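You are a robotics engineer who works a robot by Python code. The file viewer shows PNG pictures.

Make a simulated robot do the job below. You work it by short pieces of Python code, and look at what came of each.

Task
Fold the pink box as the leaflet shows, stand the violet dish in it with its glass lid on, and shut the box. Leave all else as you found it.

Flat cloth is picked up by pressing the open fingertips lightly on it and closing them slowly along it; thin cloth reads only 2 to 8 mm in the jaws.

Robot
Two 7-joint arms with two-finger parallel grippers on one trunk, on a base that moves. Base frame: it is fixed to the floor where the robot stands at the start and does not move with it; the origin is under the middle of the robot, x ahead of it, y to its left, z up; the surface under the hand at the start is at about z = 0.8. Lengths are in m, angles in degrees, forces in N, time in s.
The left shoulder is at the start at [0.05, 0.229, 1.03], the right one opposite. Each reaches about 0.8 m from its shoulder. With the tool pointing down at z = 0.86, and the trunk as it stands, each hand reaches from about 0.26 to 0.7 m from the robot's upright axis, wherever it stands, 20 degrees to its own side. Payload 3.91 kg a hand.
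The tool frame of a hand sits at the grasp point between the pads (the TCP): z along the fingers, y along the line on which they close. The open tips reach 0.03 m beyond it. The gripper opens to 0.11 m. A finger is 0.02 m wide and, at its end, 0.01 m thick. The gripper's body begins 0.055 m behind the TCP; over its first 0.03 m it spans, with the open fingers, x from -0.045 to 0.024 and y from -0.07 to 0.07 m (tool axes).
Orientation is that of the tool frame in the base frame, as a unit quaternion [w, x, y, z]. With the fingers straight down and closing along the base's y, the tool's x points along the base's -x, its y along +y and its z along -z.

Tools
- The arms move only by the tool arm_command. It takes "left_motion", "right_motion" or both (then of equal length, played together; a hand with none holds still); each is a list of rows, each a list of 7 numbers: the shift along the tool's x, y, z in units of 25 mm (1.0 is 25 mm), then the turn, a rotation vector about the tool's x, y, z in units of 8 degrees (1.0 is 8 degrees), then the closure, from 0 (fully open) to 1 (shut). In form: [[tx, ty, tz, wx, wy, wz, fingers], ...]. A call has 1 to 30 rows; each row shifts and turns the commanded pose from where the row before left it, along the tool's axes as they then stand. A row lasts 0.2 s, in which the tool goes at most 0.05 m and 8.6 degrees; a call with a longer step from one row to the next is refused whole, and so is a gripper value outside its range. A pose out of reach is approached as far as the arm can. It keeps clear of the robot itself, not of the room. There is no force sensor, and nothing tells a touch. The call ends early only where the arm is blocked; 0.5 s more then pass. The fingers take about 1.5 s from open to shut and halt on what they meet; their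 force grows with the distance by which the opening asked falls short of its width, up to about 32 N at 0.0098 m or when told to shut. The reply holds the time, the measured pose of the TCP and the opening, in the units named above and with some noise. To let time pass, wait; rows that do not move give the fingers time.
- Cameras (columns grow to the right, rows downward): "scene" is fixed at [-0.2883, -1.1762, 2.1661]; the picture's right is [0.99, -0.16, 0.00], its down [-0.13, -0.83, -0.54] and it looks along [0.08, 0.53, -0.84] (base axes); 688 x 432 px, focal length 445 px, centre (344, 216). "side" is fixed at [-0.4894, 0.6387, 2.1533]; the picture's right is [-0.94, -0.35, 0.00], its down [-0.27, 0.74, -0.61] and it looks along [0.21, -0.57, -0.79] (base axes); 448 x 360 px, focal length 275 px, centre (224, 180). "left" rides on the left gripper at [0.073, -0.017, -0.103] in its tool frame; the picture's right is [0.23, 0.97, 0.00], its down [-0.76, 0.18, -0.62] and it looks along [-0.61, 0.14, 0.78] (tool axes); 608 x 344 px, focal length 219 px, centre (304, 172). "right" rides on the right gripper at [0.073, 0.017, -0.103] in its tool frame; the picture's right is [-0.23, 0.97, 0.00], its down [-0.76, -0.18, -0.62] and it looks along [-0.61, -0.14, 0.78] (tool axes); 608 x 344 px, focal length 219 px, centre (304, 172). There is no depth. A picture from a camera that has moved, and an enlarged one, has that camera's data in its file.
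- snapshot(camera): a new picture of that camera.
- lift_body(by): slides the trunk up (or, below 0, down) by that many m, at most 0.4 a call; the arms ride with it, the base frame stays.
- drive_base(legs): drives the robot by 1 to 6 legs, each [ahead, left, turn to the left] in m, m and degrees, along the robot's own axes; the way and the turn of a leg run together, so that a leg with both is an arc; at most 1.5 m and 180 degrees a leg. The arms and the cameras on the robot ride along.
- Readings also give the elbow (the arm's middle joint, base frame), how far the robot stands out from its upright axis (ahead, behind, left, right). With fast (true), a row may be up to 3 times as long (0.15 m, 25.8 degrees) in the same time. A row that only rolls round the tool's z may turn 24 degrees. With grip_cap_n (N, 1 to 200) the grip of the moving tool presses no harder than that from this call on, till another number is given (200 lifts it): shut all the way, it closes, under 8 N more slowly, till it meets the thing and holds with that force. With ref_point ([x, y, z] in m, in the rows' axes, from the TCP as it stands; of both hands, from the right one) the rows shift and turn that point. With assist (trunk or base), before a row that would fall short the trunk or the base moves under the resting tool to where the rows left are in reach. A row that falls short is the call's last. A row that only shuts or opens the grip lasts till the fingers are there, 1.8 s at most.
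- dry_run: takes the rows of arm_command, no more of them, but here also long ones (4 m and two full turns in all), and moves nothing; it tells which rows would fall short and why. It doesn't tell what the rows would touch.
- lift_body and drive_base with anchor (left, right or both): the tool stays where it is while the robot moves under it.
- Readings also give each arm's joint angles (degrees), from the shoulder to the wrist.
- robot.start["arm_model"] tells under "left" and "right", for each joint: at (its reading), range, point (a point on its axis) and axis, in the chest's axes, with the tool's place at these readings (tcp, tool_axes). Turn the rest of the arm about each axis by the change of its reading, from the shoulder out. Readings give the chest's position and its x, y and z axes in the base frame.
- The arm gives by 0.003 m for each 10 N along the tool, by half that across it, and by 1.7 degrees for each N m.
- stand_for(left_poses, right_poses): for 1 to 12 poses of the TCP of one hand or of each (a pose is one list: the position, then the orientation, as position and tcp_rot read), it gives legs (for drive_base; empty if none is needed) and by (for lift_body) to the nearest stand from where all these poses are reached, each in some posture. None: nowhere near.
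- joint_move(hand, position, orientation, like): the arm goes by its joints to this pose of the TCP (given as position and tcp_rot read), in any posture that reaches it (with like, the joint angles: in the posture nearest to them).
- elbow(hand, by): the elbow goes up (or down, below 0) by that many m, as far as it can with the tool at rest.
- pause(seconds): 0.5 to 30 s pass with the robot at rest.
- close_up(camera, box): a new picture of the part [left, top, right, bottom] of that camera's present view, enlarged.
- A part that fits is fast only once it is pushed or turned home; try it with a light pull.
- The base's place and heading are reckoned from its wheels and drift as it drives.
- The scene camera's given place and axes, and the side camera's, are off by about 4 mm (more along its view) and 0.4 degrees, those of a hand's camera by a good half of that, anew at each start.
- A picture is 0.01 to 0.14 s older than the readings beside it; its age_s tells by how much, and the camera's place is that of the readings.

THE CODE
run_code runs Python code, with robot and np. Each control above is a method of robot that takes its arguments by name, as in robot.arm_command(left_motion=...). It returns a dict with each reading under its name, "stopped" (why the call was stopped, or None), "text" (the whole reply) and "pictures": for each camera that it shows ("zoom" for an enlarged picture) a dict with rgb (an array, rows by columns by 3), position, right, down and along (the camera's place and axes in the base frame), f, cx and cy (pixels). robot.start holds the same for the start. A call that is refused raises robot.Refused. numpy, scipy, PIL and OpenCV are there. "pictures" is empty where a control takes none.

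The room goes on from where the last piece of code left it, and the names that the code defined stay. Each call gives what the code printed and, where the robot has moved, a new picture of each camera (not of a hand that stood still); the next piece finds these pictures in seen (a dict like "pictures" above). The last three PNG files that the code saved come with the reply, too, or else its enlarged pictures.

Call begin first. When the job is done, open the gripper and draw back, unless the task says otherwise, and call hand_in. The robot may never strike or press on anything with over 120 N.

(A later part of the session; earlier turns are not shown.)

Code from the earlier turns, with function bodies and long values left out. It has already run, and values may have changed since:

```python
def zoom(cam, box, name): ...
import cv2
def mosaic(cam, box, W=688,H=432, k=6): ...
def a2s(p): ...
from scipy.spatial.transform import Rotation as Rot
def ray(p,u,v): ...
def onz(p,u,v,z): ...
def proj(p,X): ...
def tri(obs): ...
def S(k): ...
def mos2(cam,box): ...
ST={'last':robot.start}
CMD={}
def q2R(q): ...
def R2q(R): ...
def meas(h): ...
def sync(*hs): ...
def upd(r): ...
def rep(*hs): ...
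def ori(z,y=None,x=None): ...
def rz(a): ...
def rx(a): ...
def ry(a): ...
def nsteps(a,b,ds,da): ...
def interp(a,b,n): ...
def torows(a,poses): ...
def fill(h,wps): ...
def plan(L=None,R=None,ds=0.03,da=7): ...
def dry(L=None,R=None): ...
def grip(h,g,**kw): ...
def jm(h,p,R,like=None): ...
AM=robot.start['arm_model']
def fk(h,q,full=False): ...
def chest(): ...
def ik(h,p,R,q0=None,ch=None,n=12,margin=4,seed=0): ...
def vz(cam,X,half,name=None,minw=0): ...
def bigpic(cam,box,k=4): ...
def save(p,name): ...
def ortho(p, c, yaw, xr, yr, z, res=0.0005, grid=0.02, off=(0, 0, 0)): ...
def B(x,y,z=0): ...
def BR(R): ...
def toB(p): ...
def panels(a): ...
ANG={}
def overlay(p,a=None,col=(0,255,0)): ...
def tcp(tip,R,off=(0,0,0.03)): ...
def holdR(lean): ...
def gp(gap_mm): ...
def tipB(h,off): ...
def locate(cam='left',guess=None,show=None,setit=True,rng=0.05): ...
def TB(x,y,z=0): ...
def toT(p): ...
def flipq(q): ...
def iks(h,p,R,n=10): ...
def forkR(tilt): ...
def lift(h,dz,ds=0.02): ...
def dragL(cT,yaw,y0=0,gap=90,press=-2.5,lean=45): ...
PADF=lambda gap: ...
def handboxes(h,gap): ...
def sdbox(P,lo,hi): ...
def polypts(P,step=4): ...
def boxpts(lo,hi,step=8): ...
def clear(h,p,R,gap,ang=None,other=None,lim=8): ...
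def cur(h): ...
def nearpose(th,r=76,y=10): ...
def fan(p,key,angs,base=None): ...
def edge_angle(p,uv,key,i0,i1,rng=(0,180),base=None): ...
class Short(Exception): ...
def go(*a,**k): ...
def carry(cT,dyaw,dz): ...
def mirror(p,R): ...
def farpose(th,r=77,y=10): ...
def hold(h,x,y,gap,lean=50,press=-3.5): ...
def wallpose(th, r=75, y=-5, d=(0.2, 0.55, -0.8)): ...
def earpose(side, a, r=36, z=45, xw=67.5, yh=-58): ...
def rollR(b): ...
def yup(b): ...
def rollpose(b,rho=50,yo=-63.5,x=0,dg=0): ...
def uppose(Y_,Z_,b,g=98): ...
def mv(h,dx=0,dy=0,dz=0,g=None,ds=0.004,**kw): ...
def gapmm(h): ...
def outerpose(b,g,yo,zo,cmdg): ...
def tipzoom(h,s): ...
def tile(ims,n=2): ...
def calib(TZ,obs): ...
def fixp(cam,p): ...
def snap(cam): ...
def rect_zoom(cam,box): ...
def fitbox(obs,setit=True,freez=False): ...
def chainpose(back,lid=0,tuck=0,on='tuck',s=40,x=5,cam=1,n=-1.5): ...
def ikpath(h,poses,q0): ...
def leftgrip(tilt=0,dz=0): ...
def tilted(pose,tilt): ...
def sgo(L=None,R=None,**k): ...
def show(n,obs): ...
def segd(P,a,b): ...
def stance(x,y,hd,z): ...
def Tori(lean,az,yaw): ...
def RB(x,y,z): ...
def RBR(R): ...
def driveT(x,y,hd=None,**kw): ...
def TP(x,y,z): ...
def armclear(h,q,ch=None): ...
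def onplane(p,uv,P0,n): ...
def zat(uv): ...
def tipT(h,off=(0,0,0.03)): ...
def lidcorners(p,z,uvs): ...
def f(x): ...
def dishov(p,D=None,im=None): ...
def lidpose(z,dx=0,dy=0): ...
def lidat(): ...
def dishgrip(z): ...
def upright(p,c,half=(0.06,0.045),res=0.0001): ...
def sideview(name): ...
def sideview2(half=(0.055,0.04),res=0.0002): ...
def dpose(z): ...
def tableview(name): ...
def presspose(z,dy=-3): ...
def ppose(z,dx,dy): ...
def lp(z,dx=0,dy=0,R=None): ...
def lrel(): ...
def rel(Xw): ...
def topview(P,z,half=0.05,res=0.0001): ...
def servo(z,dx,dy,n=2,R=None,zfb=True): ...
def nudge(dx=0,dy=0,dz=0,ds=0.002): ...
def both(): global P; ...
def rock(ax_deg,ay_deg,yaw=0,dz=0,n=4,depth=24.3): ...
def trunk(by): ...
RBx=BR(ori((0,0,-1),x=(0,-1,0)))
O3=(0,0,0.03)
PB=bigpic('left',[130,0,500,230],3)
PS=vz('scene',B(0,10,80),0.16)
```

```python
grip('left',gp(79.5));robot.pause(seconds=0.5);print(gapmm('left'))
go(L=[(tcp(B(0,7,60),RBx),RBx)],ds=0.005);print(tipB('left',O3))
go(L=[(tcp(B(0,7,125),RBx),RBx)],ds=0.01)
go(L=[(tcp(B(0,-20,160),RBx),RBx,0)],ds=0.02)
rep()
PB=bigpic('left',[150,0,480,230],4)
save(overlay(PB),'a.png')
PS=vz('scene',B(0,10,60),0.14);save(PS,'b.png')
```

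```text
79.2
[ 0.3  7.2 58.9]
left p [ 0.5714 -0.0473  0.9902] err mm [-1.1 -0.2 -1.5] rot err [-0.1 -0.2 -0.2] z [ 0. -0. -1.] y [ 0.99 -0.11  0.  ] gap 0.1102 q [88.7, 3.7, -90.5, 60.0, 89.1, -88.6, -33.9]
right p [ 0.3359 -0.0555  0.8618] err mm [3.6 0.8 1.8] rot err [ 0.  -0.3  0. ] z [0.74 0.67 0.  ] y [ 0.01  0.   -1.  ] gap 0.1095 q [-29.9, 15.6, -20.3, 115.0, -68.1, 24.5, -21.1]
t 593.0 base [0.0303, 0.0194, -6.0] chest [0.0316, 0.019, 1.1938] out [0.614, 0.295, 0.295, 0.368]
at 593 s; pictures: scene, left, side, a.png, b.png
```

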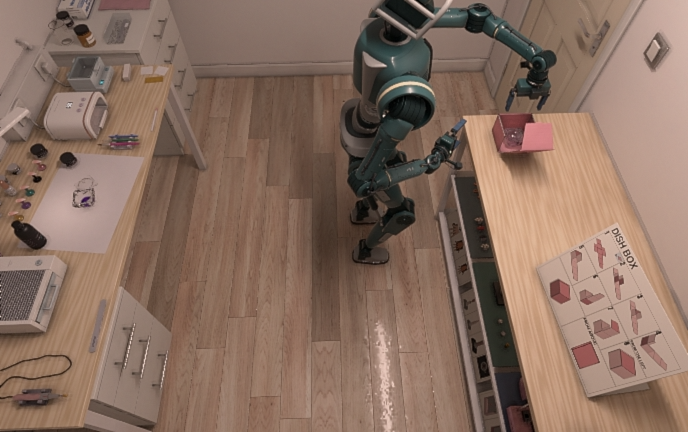

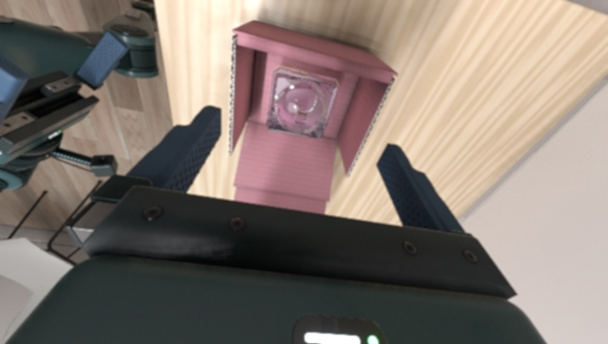

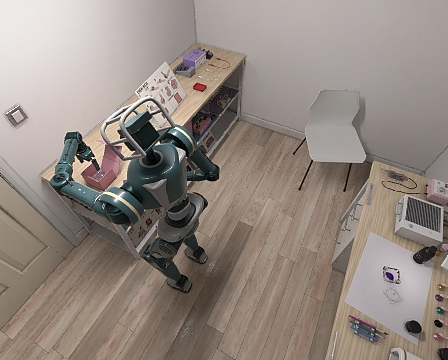

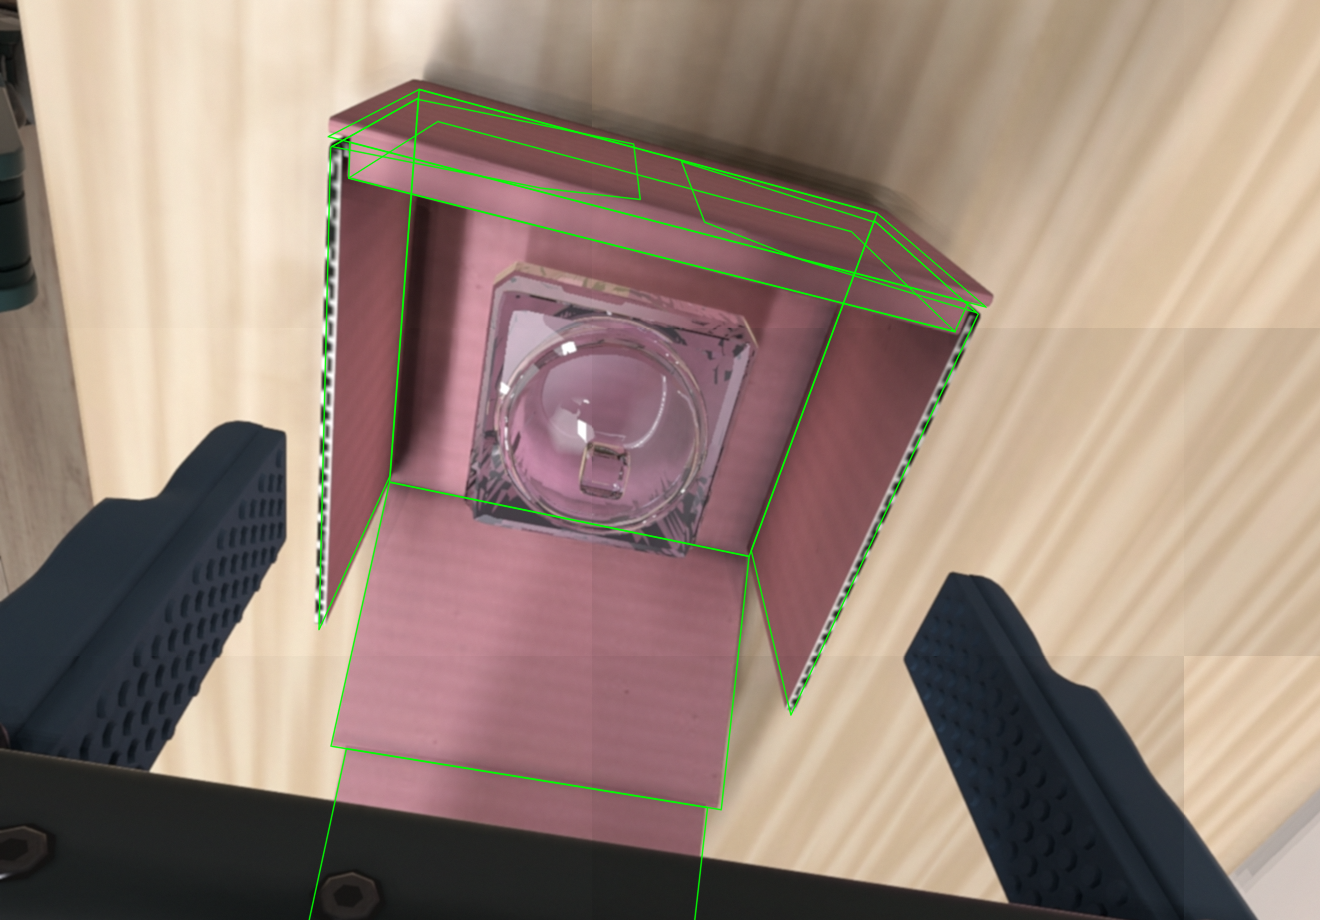

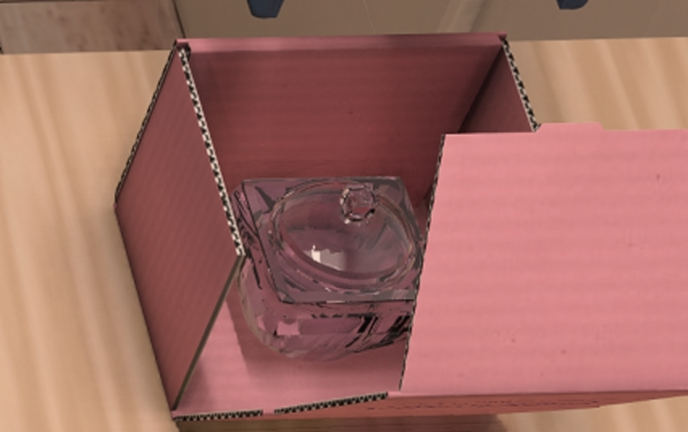

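```python
def RLn(l): return BR(ori((0,np.sin(np.radians(l)),-np.cos(np.radians(l))),x=(0,-1,0)))
RH=RLn(20);PH=tcp(B(-10,-65,98.5),RH)
path=[(52,0),(56,10),(60,20),(62,35),(62,50),(60,65),(60,80),(62,88),(68,88),(73,85),(77,81)]
def chainpts(a,b,c=86):
    A=np.array([58.5,2.]);u=lambda t:np.array([np.cos(np.radians(t)),np.sin(np.radians(t))])
    Bp=A+96*u(a);C=Bp+108.5*u(a+b);return Bp,C,C+96*u(a+b+c)
PP=[chainpose(a,b,on='lid',s=82,x=28) for a,b in path]
for (a,b),(p,R) in zip(path,PP):
    an={**ANG,'back':a,'lid':b}
    print(a,b,[x.round(0) for x in chainpts(a,b)],'R',[x for x in clear('right',p,R,3,an,('',) and (PH,RH,0)) if not x.startswith('lid')],'L',[x for x in clear('left',PH,RH,0,an,lim=14) if x[:3] in('lid','tuc')])
pre=chainpose(52,0,on='lid',s=82,x=85)
print(pre[0]);ikpath('right',[pre]+PP,ST['last']['right_joint angles'])
iks('left',PH,RH,n=0)
print(AM['right']['range'])
```

```text
52 0 [array([118.,  78.]), array([184., 163.]), array([113., 227.])] R [] L []
56 10 [array([112.,  82.]), array([156., 181.]), array([ 72., 226.])] R [] L []
60 20 [array([107.,  85.]), array([125., 192.]), array([ 32., 215.])] R [] L []
62 35 [array([104.,  87.]), array([ 90., 194.]), array([ -6., 189.])] R [] L []
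62 50 [array([104.,  87.]), array([ 63., 187.]), array([-28., 158.])] R [] L []
60 65 [array([107.,  85.]), array([ 44., 174.]), array([-38., 125.])] R [] L []
60 80 [array([107.,  85.]), array([ 23., 155.]), array([-43.,  86.])] R [] L []
62 88 [array([104.,  87.]), array([ 10., 141.]), array([-44.,  61.])] R [] L []
68 88 [array([94., 91.]), array([ -5., 135.]), array([-50.,  50.])] R ['far:fm1=8'] L []
73 85 [array([87., 94.]), array([-14., 134.]), array([-56.,  48.])] R [] L []
77 81 [array([80., 96.]), array([-21., 136.]), array([-63.,  50.])] R [] L []
[ 0.438  -0.223   0.9411]
   [-20.  17. -17. 125. -58. -25. -77.] [-0.037 -0.288  0.907]
   [ -9.  18. -19. 117. -51. -27. -79.] [ 0.022 -0.299  0.897]
   [ -5.  20. -25. 118. -52. -35. -92.] [ 0.04  -0.31   0.899]
   [  -1.   20.  -31.  119.  -53.  -41. -105.] [ 0.059 -0.313  0.899]
   [   4.   21.  -39.  118.  -55.  -48. -119.] [ 0.083 -0.316  0.901]
   [   8.   21.  -45.  115.  -57.  -53. -131.] [ 0.103 -0.318  0.905]
   [  11.   21.  -50.  113.  -59.  -55. -140.] [ 0.114 -0.318  0.907]
   [  15.   22.  -57.  109.  -60.  -60. -150.] [ 0.135 -0.322  0.913]
   [  18.   21.  -61.  106.  -61.  -63. -157.] [ 0.147 -0.319  0.916]
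   [  20.   20.  -64.  104.  -61.  -65. -162.] [ 0.158 -0.313  0.917]
   [  21.   18.  -64.  103.  -61.  -66. -164.] [ 0.162 -0.306  0.916]
   [  21.   17.  -65.  103.  -61.  -66. -164.] [ 0.164 -0.3    0.915]
   [ 78.  21. -86.  69.  93. -71. -45.] [0.404 0.302 1.132] flip [-87.  71. 135.]
[[-66.0, 170.0], [-23.0, 147.0], [-147.0, 147.0], [2.0, 144.0], [-164.0, 164.0], [-115.0, 115.0], [-172.0, 172.0]]
at 593 s; pictures: none, as the robot has not moved
```

```python
sgo(L=[(PH+[0,0,0.035],RH,1)],grip_cap_n=30)
sgo(R=[(CMD['right'][0]+[-0.01,0,0.085],None,gp(34))])
p0=chainpose(52,0,on='lid',s=82,x=100)
sgo(R=[(np.array([0.385,-0.16,0.945]),BR(ori((-1,0,0),x=rx(15)@[0,1,0]))),p0],ds=0.02,da=6)
rep()
dry(R=PP)
PR=snap('right');save(cv2.resize(overlay(PR),None,fx=2,fy=2),'a.png')
PL=snap('left');save(cv2.resize(overlay(PL),None,fx=2,fy=2),'b.png')
```

```text
left p [0.5876 0.006  0.961 ] err mm [-0.7 -0.8 -2.4] rot err [-0.1 -0.1 -0.1] z [-0.04 -0.34 -0.94] y [ 0.99 -0.11  0.  ] gap 0.0 q [79.7, 21.2, -82.2, 70.6, 93.2, -75.7, -43.2]
right p [ 0.4257 -0.2188  0.9424] err mm [2.7 2.6 1.3] rot err [ 0.1 -0.1 -0.2] z [ 0.99 -0.11  0.  ] y [-0.09 -0.78 -0.62] gap 0.034 q [-6.4, 42.6, -41.1, 127.3, -63.5, -52.8, -53.6]
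t 598.7 base [0.0303, 0.0194, -6.0] chest [0.0308, 0.0189, 1.1887] out [0.611, 0.295, 0.389, 0.501]
every row is in reach
at 599 s; pictures: scene, right, left, side, a.png, b.png
```

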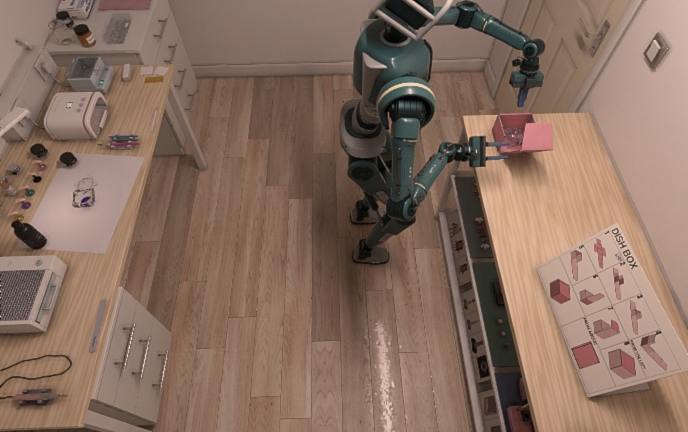

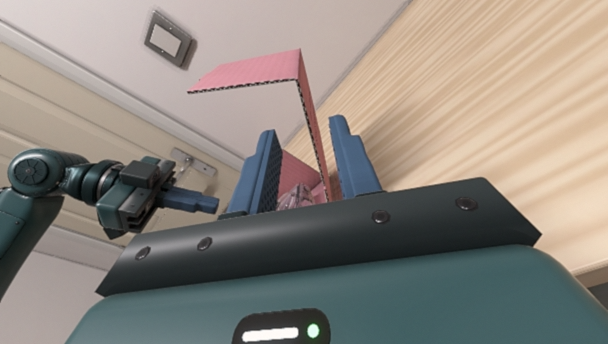

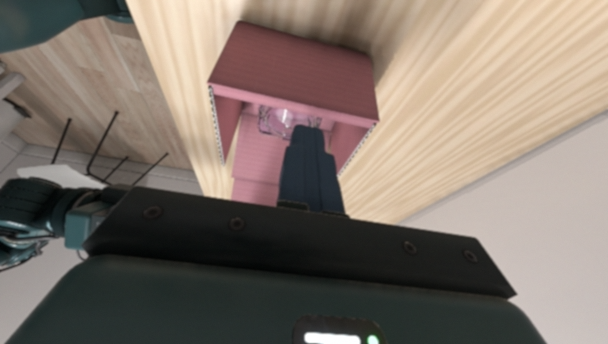

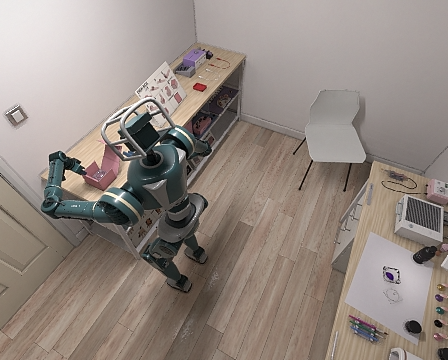

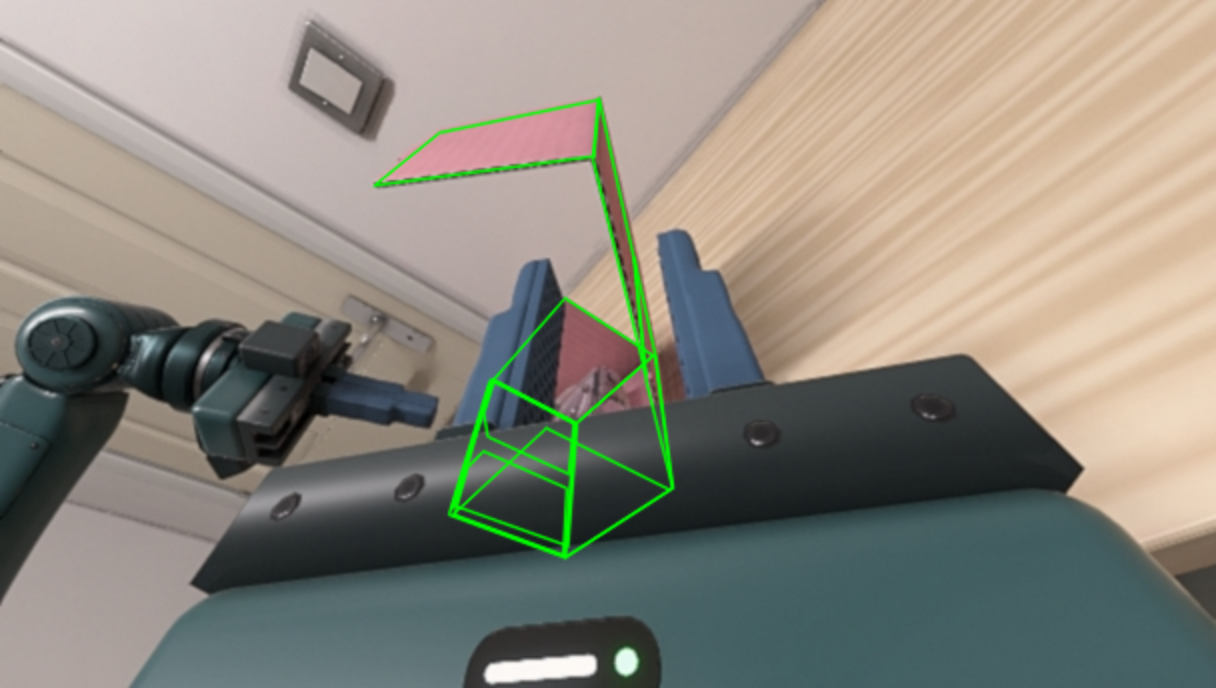

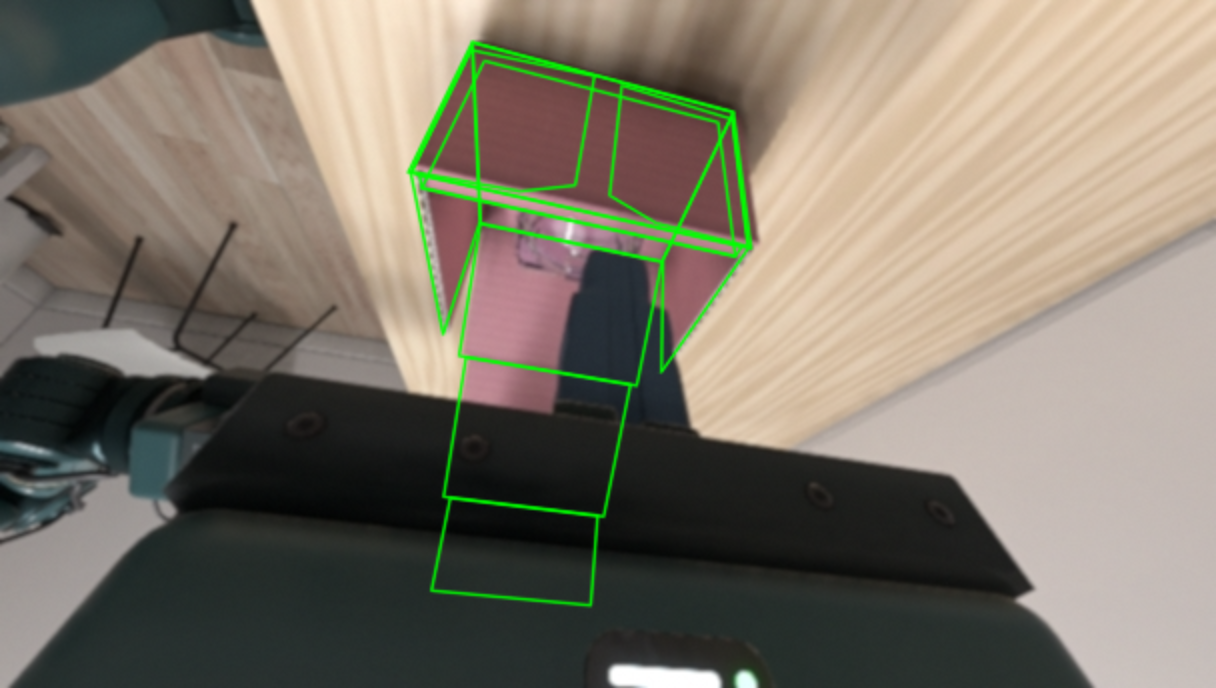

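```python
for z in (108,103,101,99,97):
    go(L=[(tcp(B(-10,-65,z),RH),RH)],ds=0.006);print(z,tipB('left',O3))
go(R=[PP[0]],ds=0.012)
rep();print(tipB('right',O3),toB(PP[0][0]+PP[0][1]@O3))
PR=bigpic('right',[120,0,420,220],4);save(overlay(PR),'a.png')
PS=vz('scene',B(0,30,100),0.18);save(PS,'b.png')
```

```text
108 [-11.6 -63.3 106.2]
103 [-10.5 -64.4 101.1]
101 [-10.4 -62.3  99.3]
99 [ -9.5 -63.7  97.4]
97 [-10.1 -62.4  96.5]
left p [0.588  0.0043 0.9264] err mm [-0.3 -2.5 -0.5] rot err [-0.1  0.  -0.2] z [-0.04 -0.34 -0.94] y [ 0.99 -0.11 -0.  ] gap 0.0 q [76.5, 20.5, -83.9, 68.6, 91.9, -72.0, -45.1]
right p [ 0.498  -0.2267  0.9438] err mm [3.4 2.4 2.7] rot err [ 0.1 -0.2 -0. ] z [ 0.99 -0.11  0.  ] y [-0.08 -0.78 -0.62] gap 0.034 q [5.0, 37.4, -40.3, 116.5, -55.7, -47.4, -56.6]
t 603.9 base [0.0303, 0.0194, -6.0] chest [0.0307, 0.0195, 1.1922] out [0.611, 0.295, 0.385, 0.479]
[ 24.9 166.5 142.2] [ 28.  169.3 139.3]
at 604 s; pictures: scene, right, left, side, a.png, b.png
```

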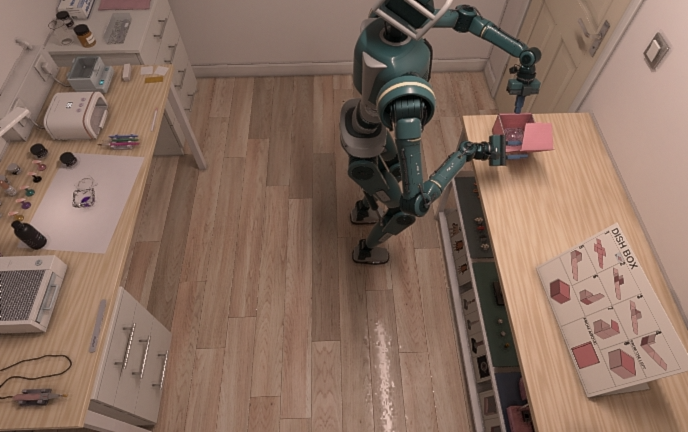

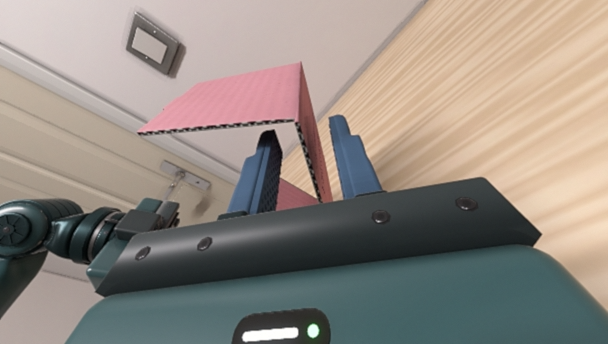

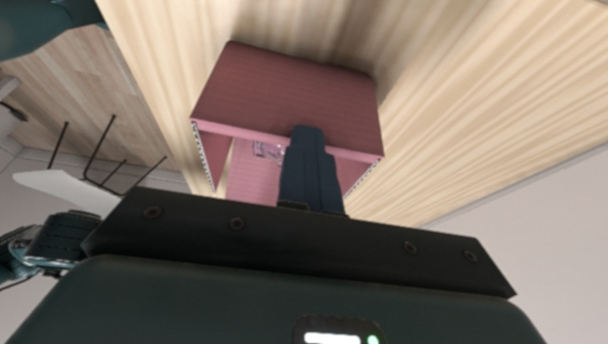

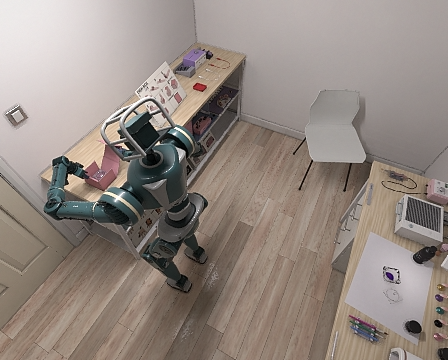

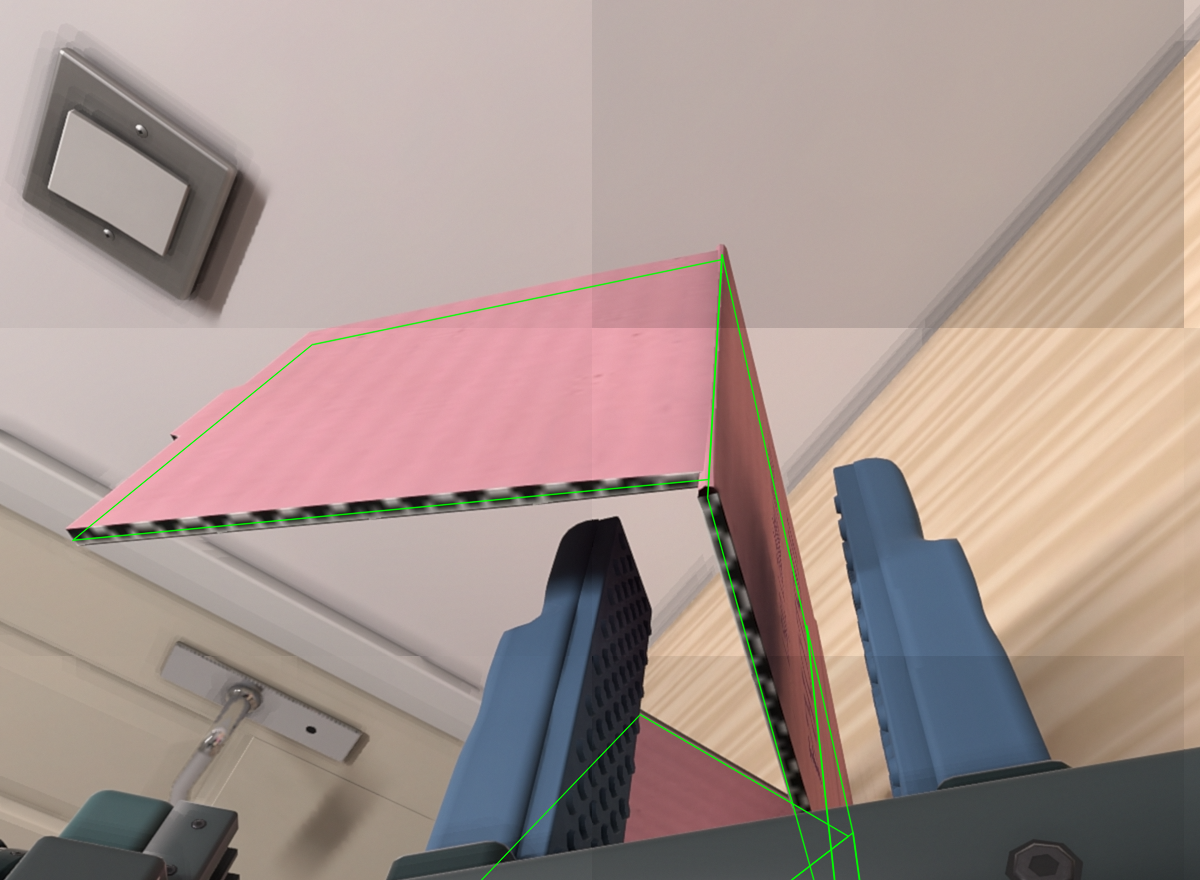

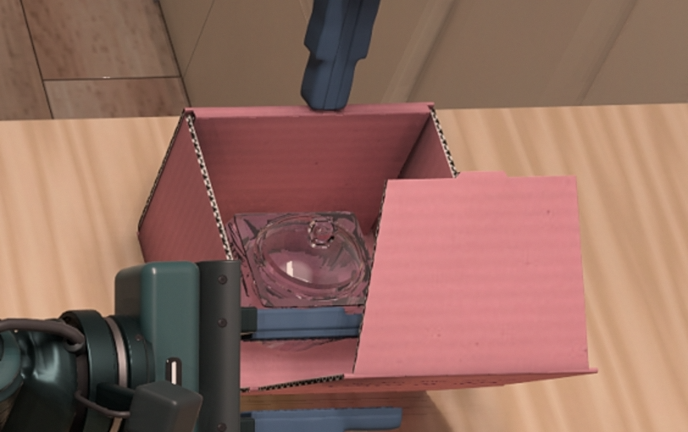

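```python
go(L=[(tcp(B(-10,-65,94.5),RH),RH)],ds=0.004)
RERR=np.array([0.003,0.0024,0.0022])
def cp(a,b,s=82,x=28,dz=0,dy=0):
    p,R=chainpose(a,b,on='lid',s=s,x=x);return p-RERR+B(0,dy,dz)-B(0,0,0),R
go(R=[cp(52,0)],ds=0.004);print(tipB('right',O3))
grip('right',1,grip_cap_n=200);print(gapmm('right'))
def cstep(pts,**k):
    go(R=[cp(*x,**k) for x in pts],ds=0.008,da=3.5)
    p,R=cp(*pts[-1],**k);pm,Rm=meas('right')
    print(pts[-1],'err box',toB(pm)-toB(p+RERR),'rot',Rot.from_matrix(R.T@Rm).as_rotvec(degrees=True).round(1),'gap',gapmm('right'),'L',tipB('left',O3),'q',ST['last']['right_joint angles'])
    ANG['back'],ANG['lid']=pts[-1]
cstep([(54,5),(56,10),(58,15),(60,20)])
cstep([(61,27),(62,35),(62,42),(62,50)])
PR=snap('right');save(cv2.resize(overlay(PR),None,fx=2,fy=2),'a.png')
PL=snap('left');save(cv2.resize(overlay(PL),None,fx=2,fy=2),'b.png')
PS=vz('scene',B(0,30,100),0.18);save(overlay(PS),'c.png')
```

```text
[ 28.6 169.8 138.1]
2.2
(60, 20) err box [ 2.4  0.7 -1.2] rot [-0.2  0.   0.4] gap 2.2 L [ -9.2 -62.6  95. ] q [12.6, 34.7, -49.4, 119.1, -52.3, -57.1, -89.6]
(62, 50) err box [ 0.6  2.3 -1.6] rot [-0.3 -0.1  0.3] gap 2.2 L [ -9.3 -62.4  94.9] q [20.9, 29.9, -60.2, 115.7, -52.8, -65.3, -121.1]
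at 611 s; pictures: scene, right, side, a.png, b.png, c.png
```

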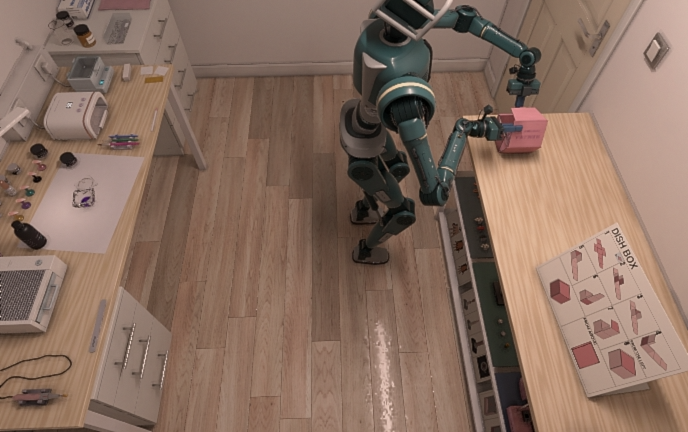

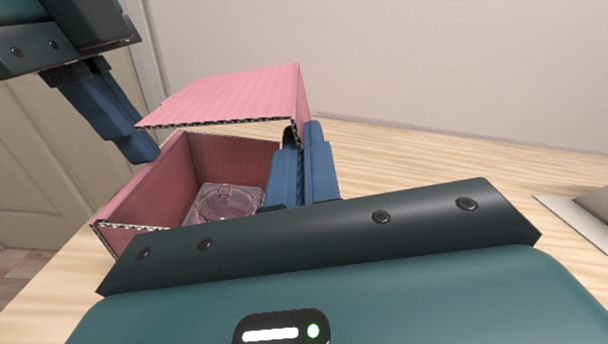

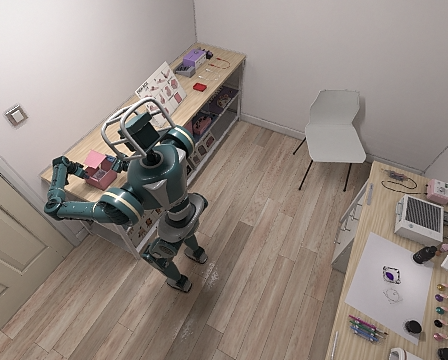

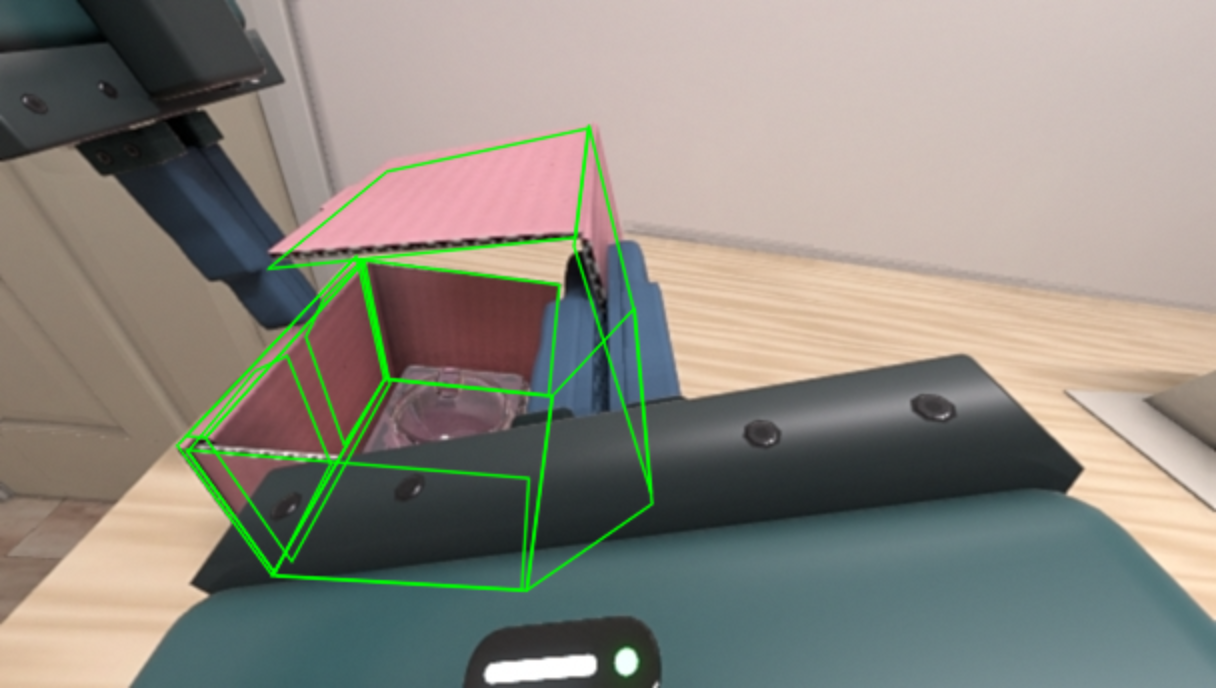

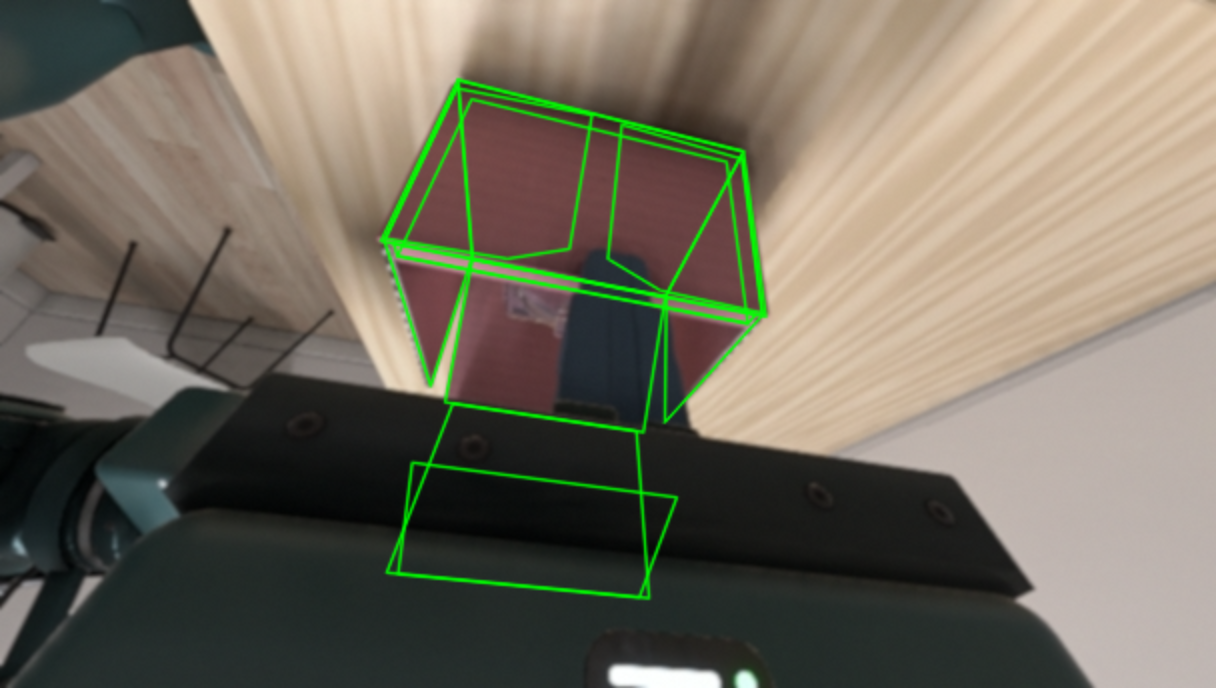

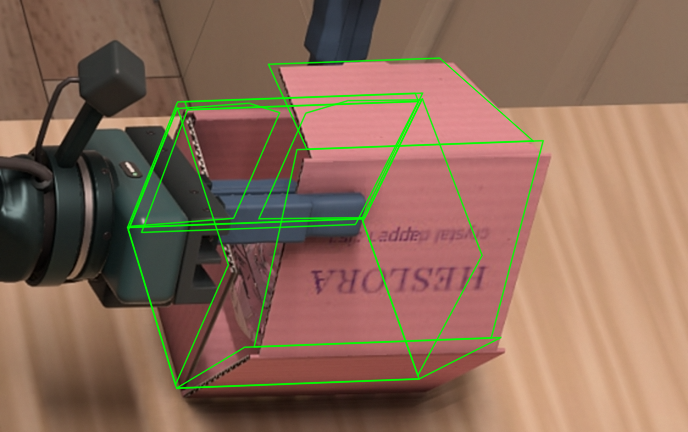

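```python
ANG['tuck']=84.5
cstep([(61,55),(60,60),(59,66),(58.5,72)])
PR=bigpic('right',[60,40,360,260],4);save(PR,'a.png');save(overlay(PR),'b.png')
PL=snap('left');save(cv2.resize(overlay(PL),None,fx=2,fy=2),'c.png')
```

```text
(58.5, 72) err box [1.5 1.6 1.5] rot [-0.  -0.1  0.6] gap 2.2 L [ -9.2 -62.6  94.7] q [23.6, 27.8, -65.2, 111.9, -54.6, -67.9, -136.1]
at 613 s; pictures: scene, right, side, a.png, b.png, c.png
```

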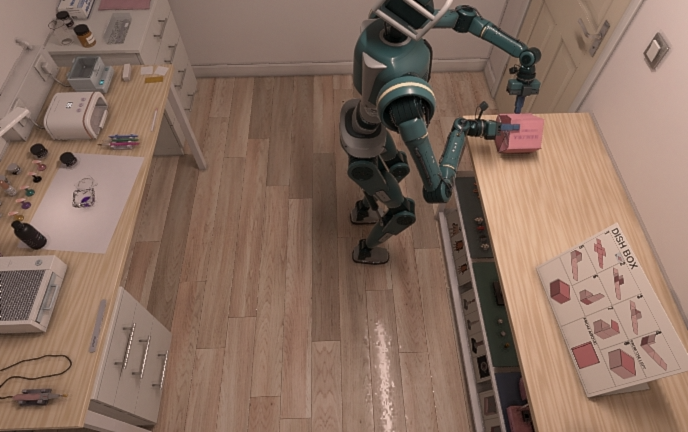

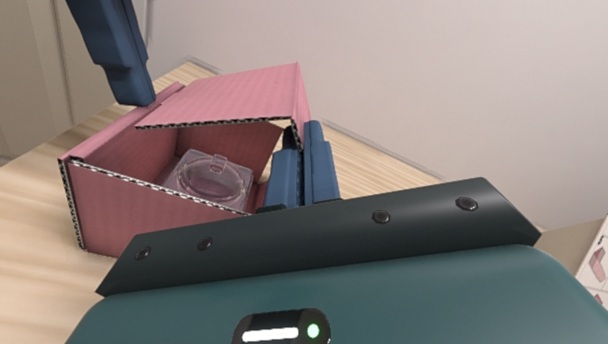

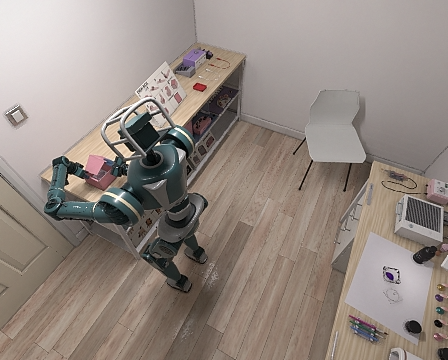

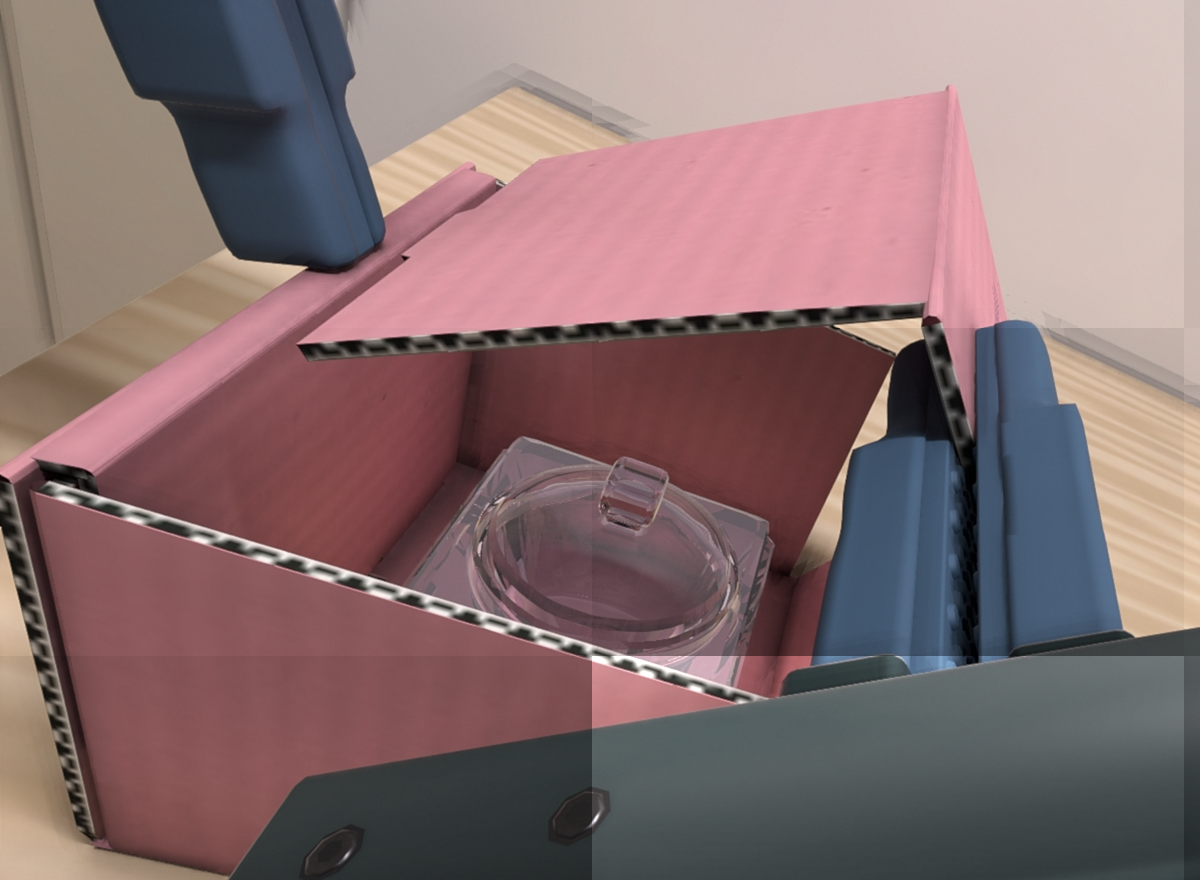

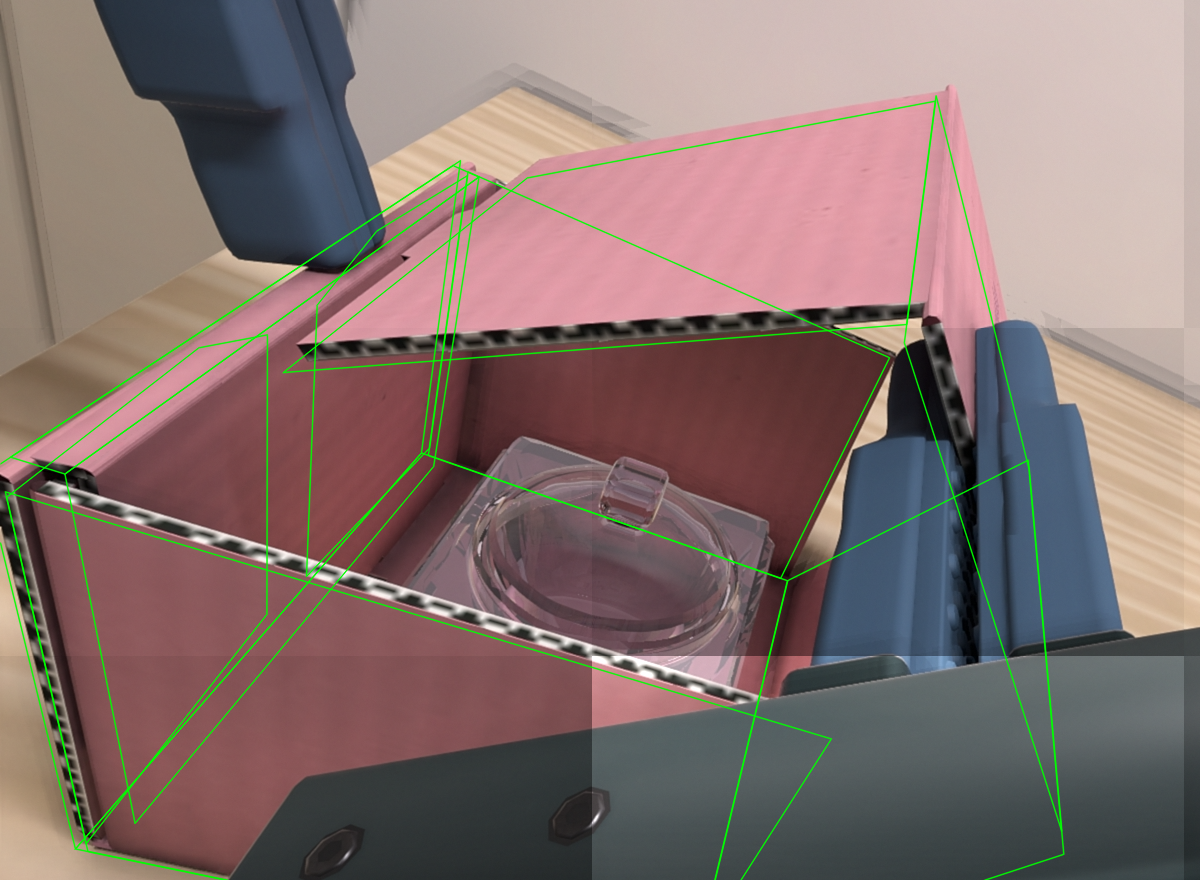

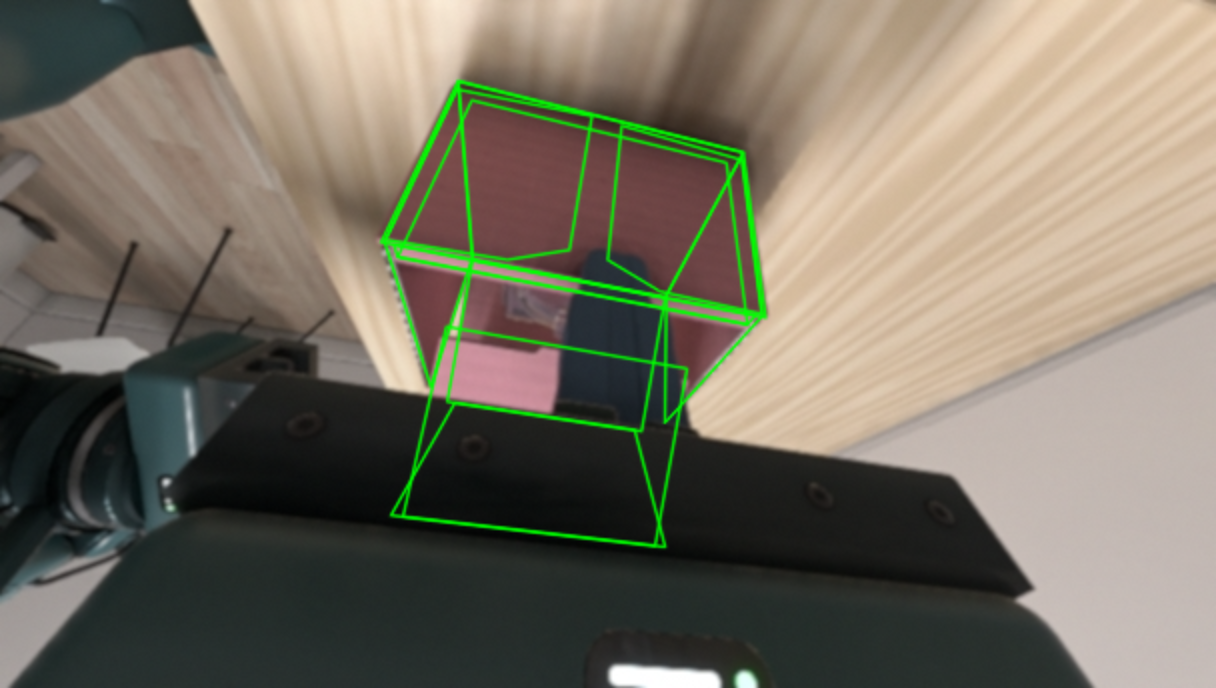

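```python
cstep([(59,77),(60,82),(62,86),(65,88),(68,88)])
PR=bigpic('right',[60,40,360,260],4);save(PR,'a.png');save(overlay(PR),'b.png')
PS=vz('side',B(0,30,100),0.16);save(PS,'c.png')
```

```text
(68, 88) err box [ 0.1 -1.5  0.7] rot [-0.1 -0.2  0.3] gap 2.2 L [ -9.3 -63.1  94.5] q [27.4, 22.2, -72.1, 104.4, -56.6, -71.8, -157.8]
at 615 s; pictures: scene, right, side, a.png, b.png, c.png
```

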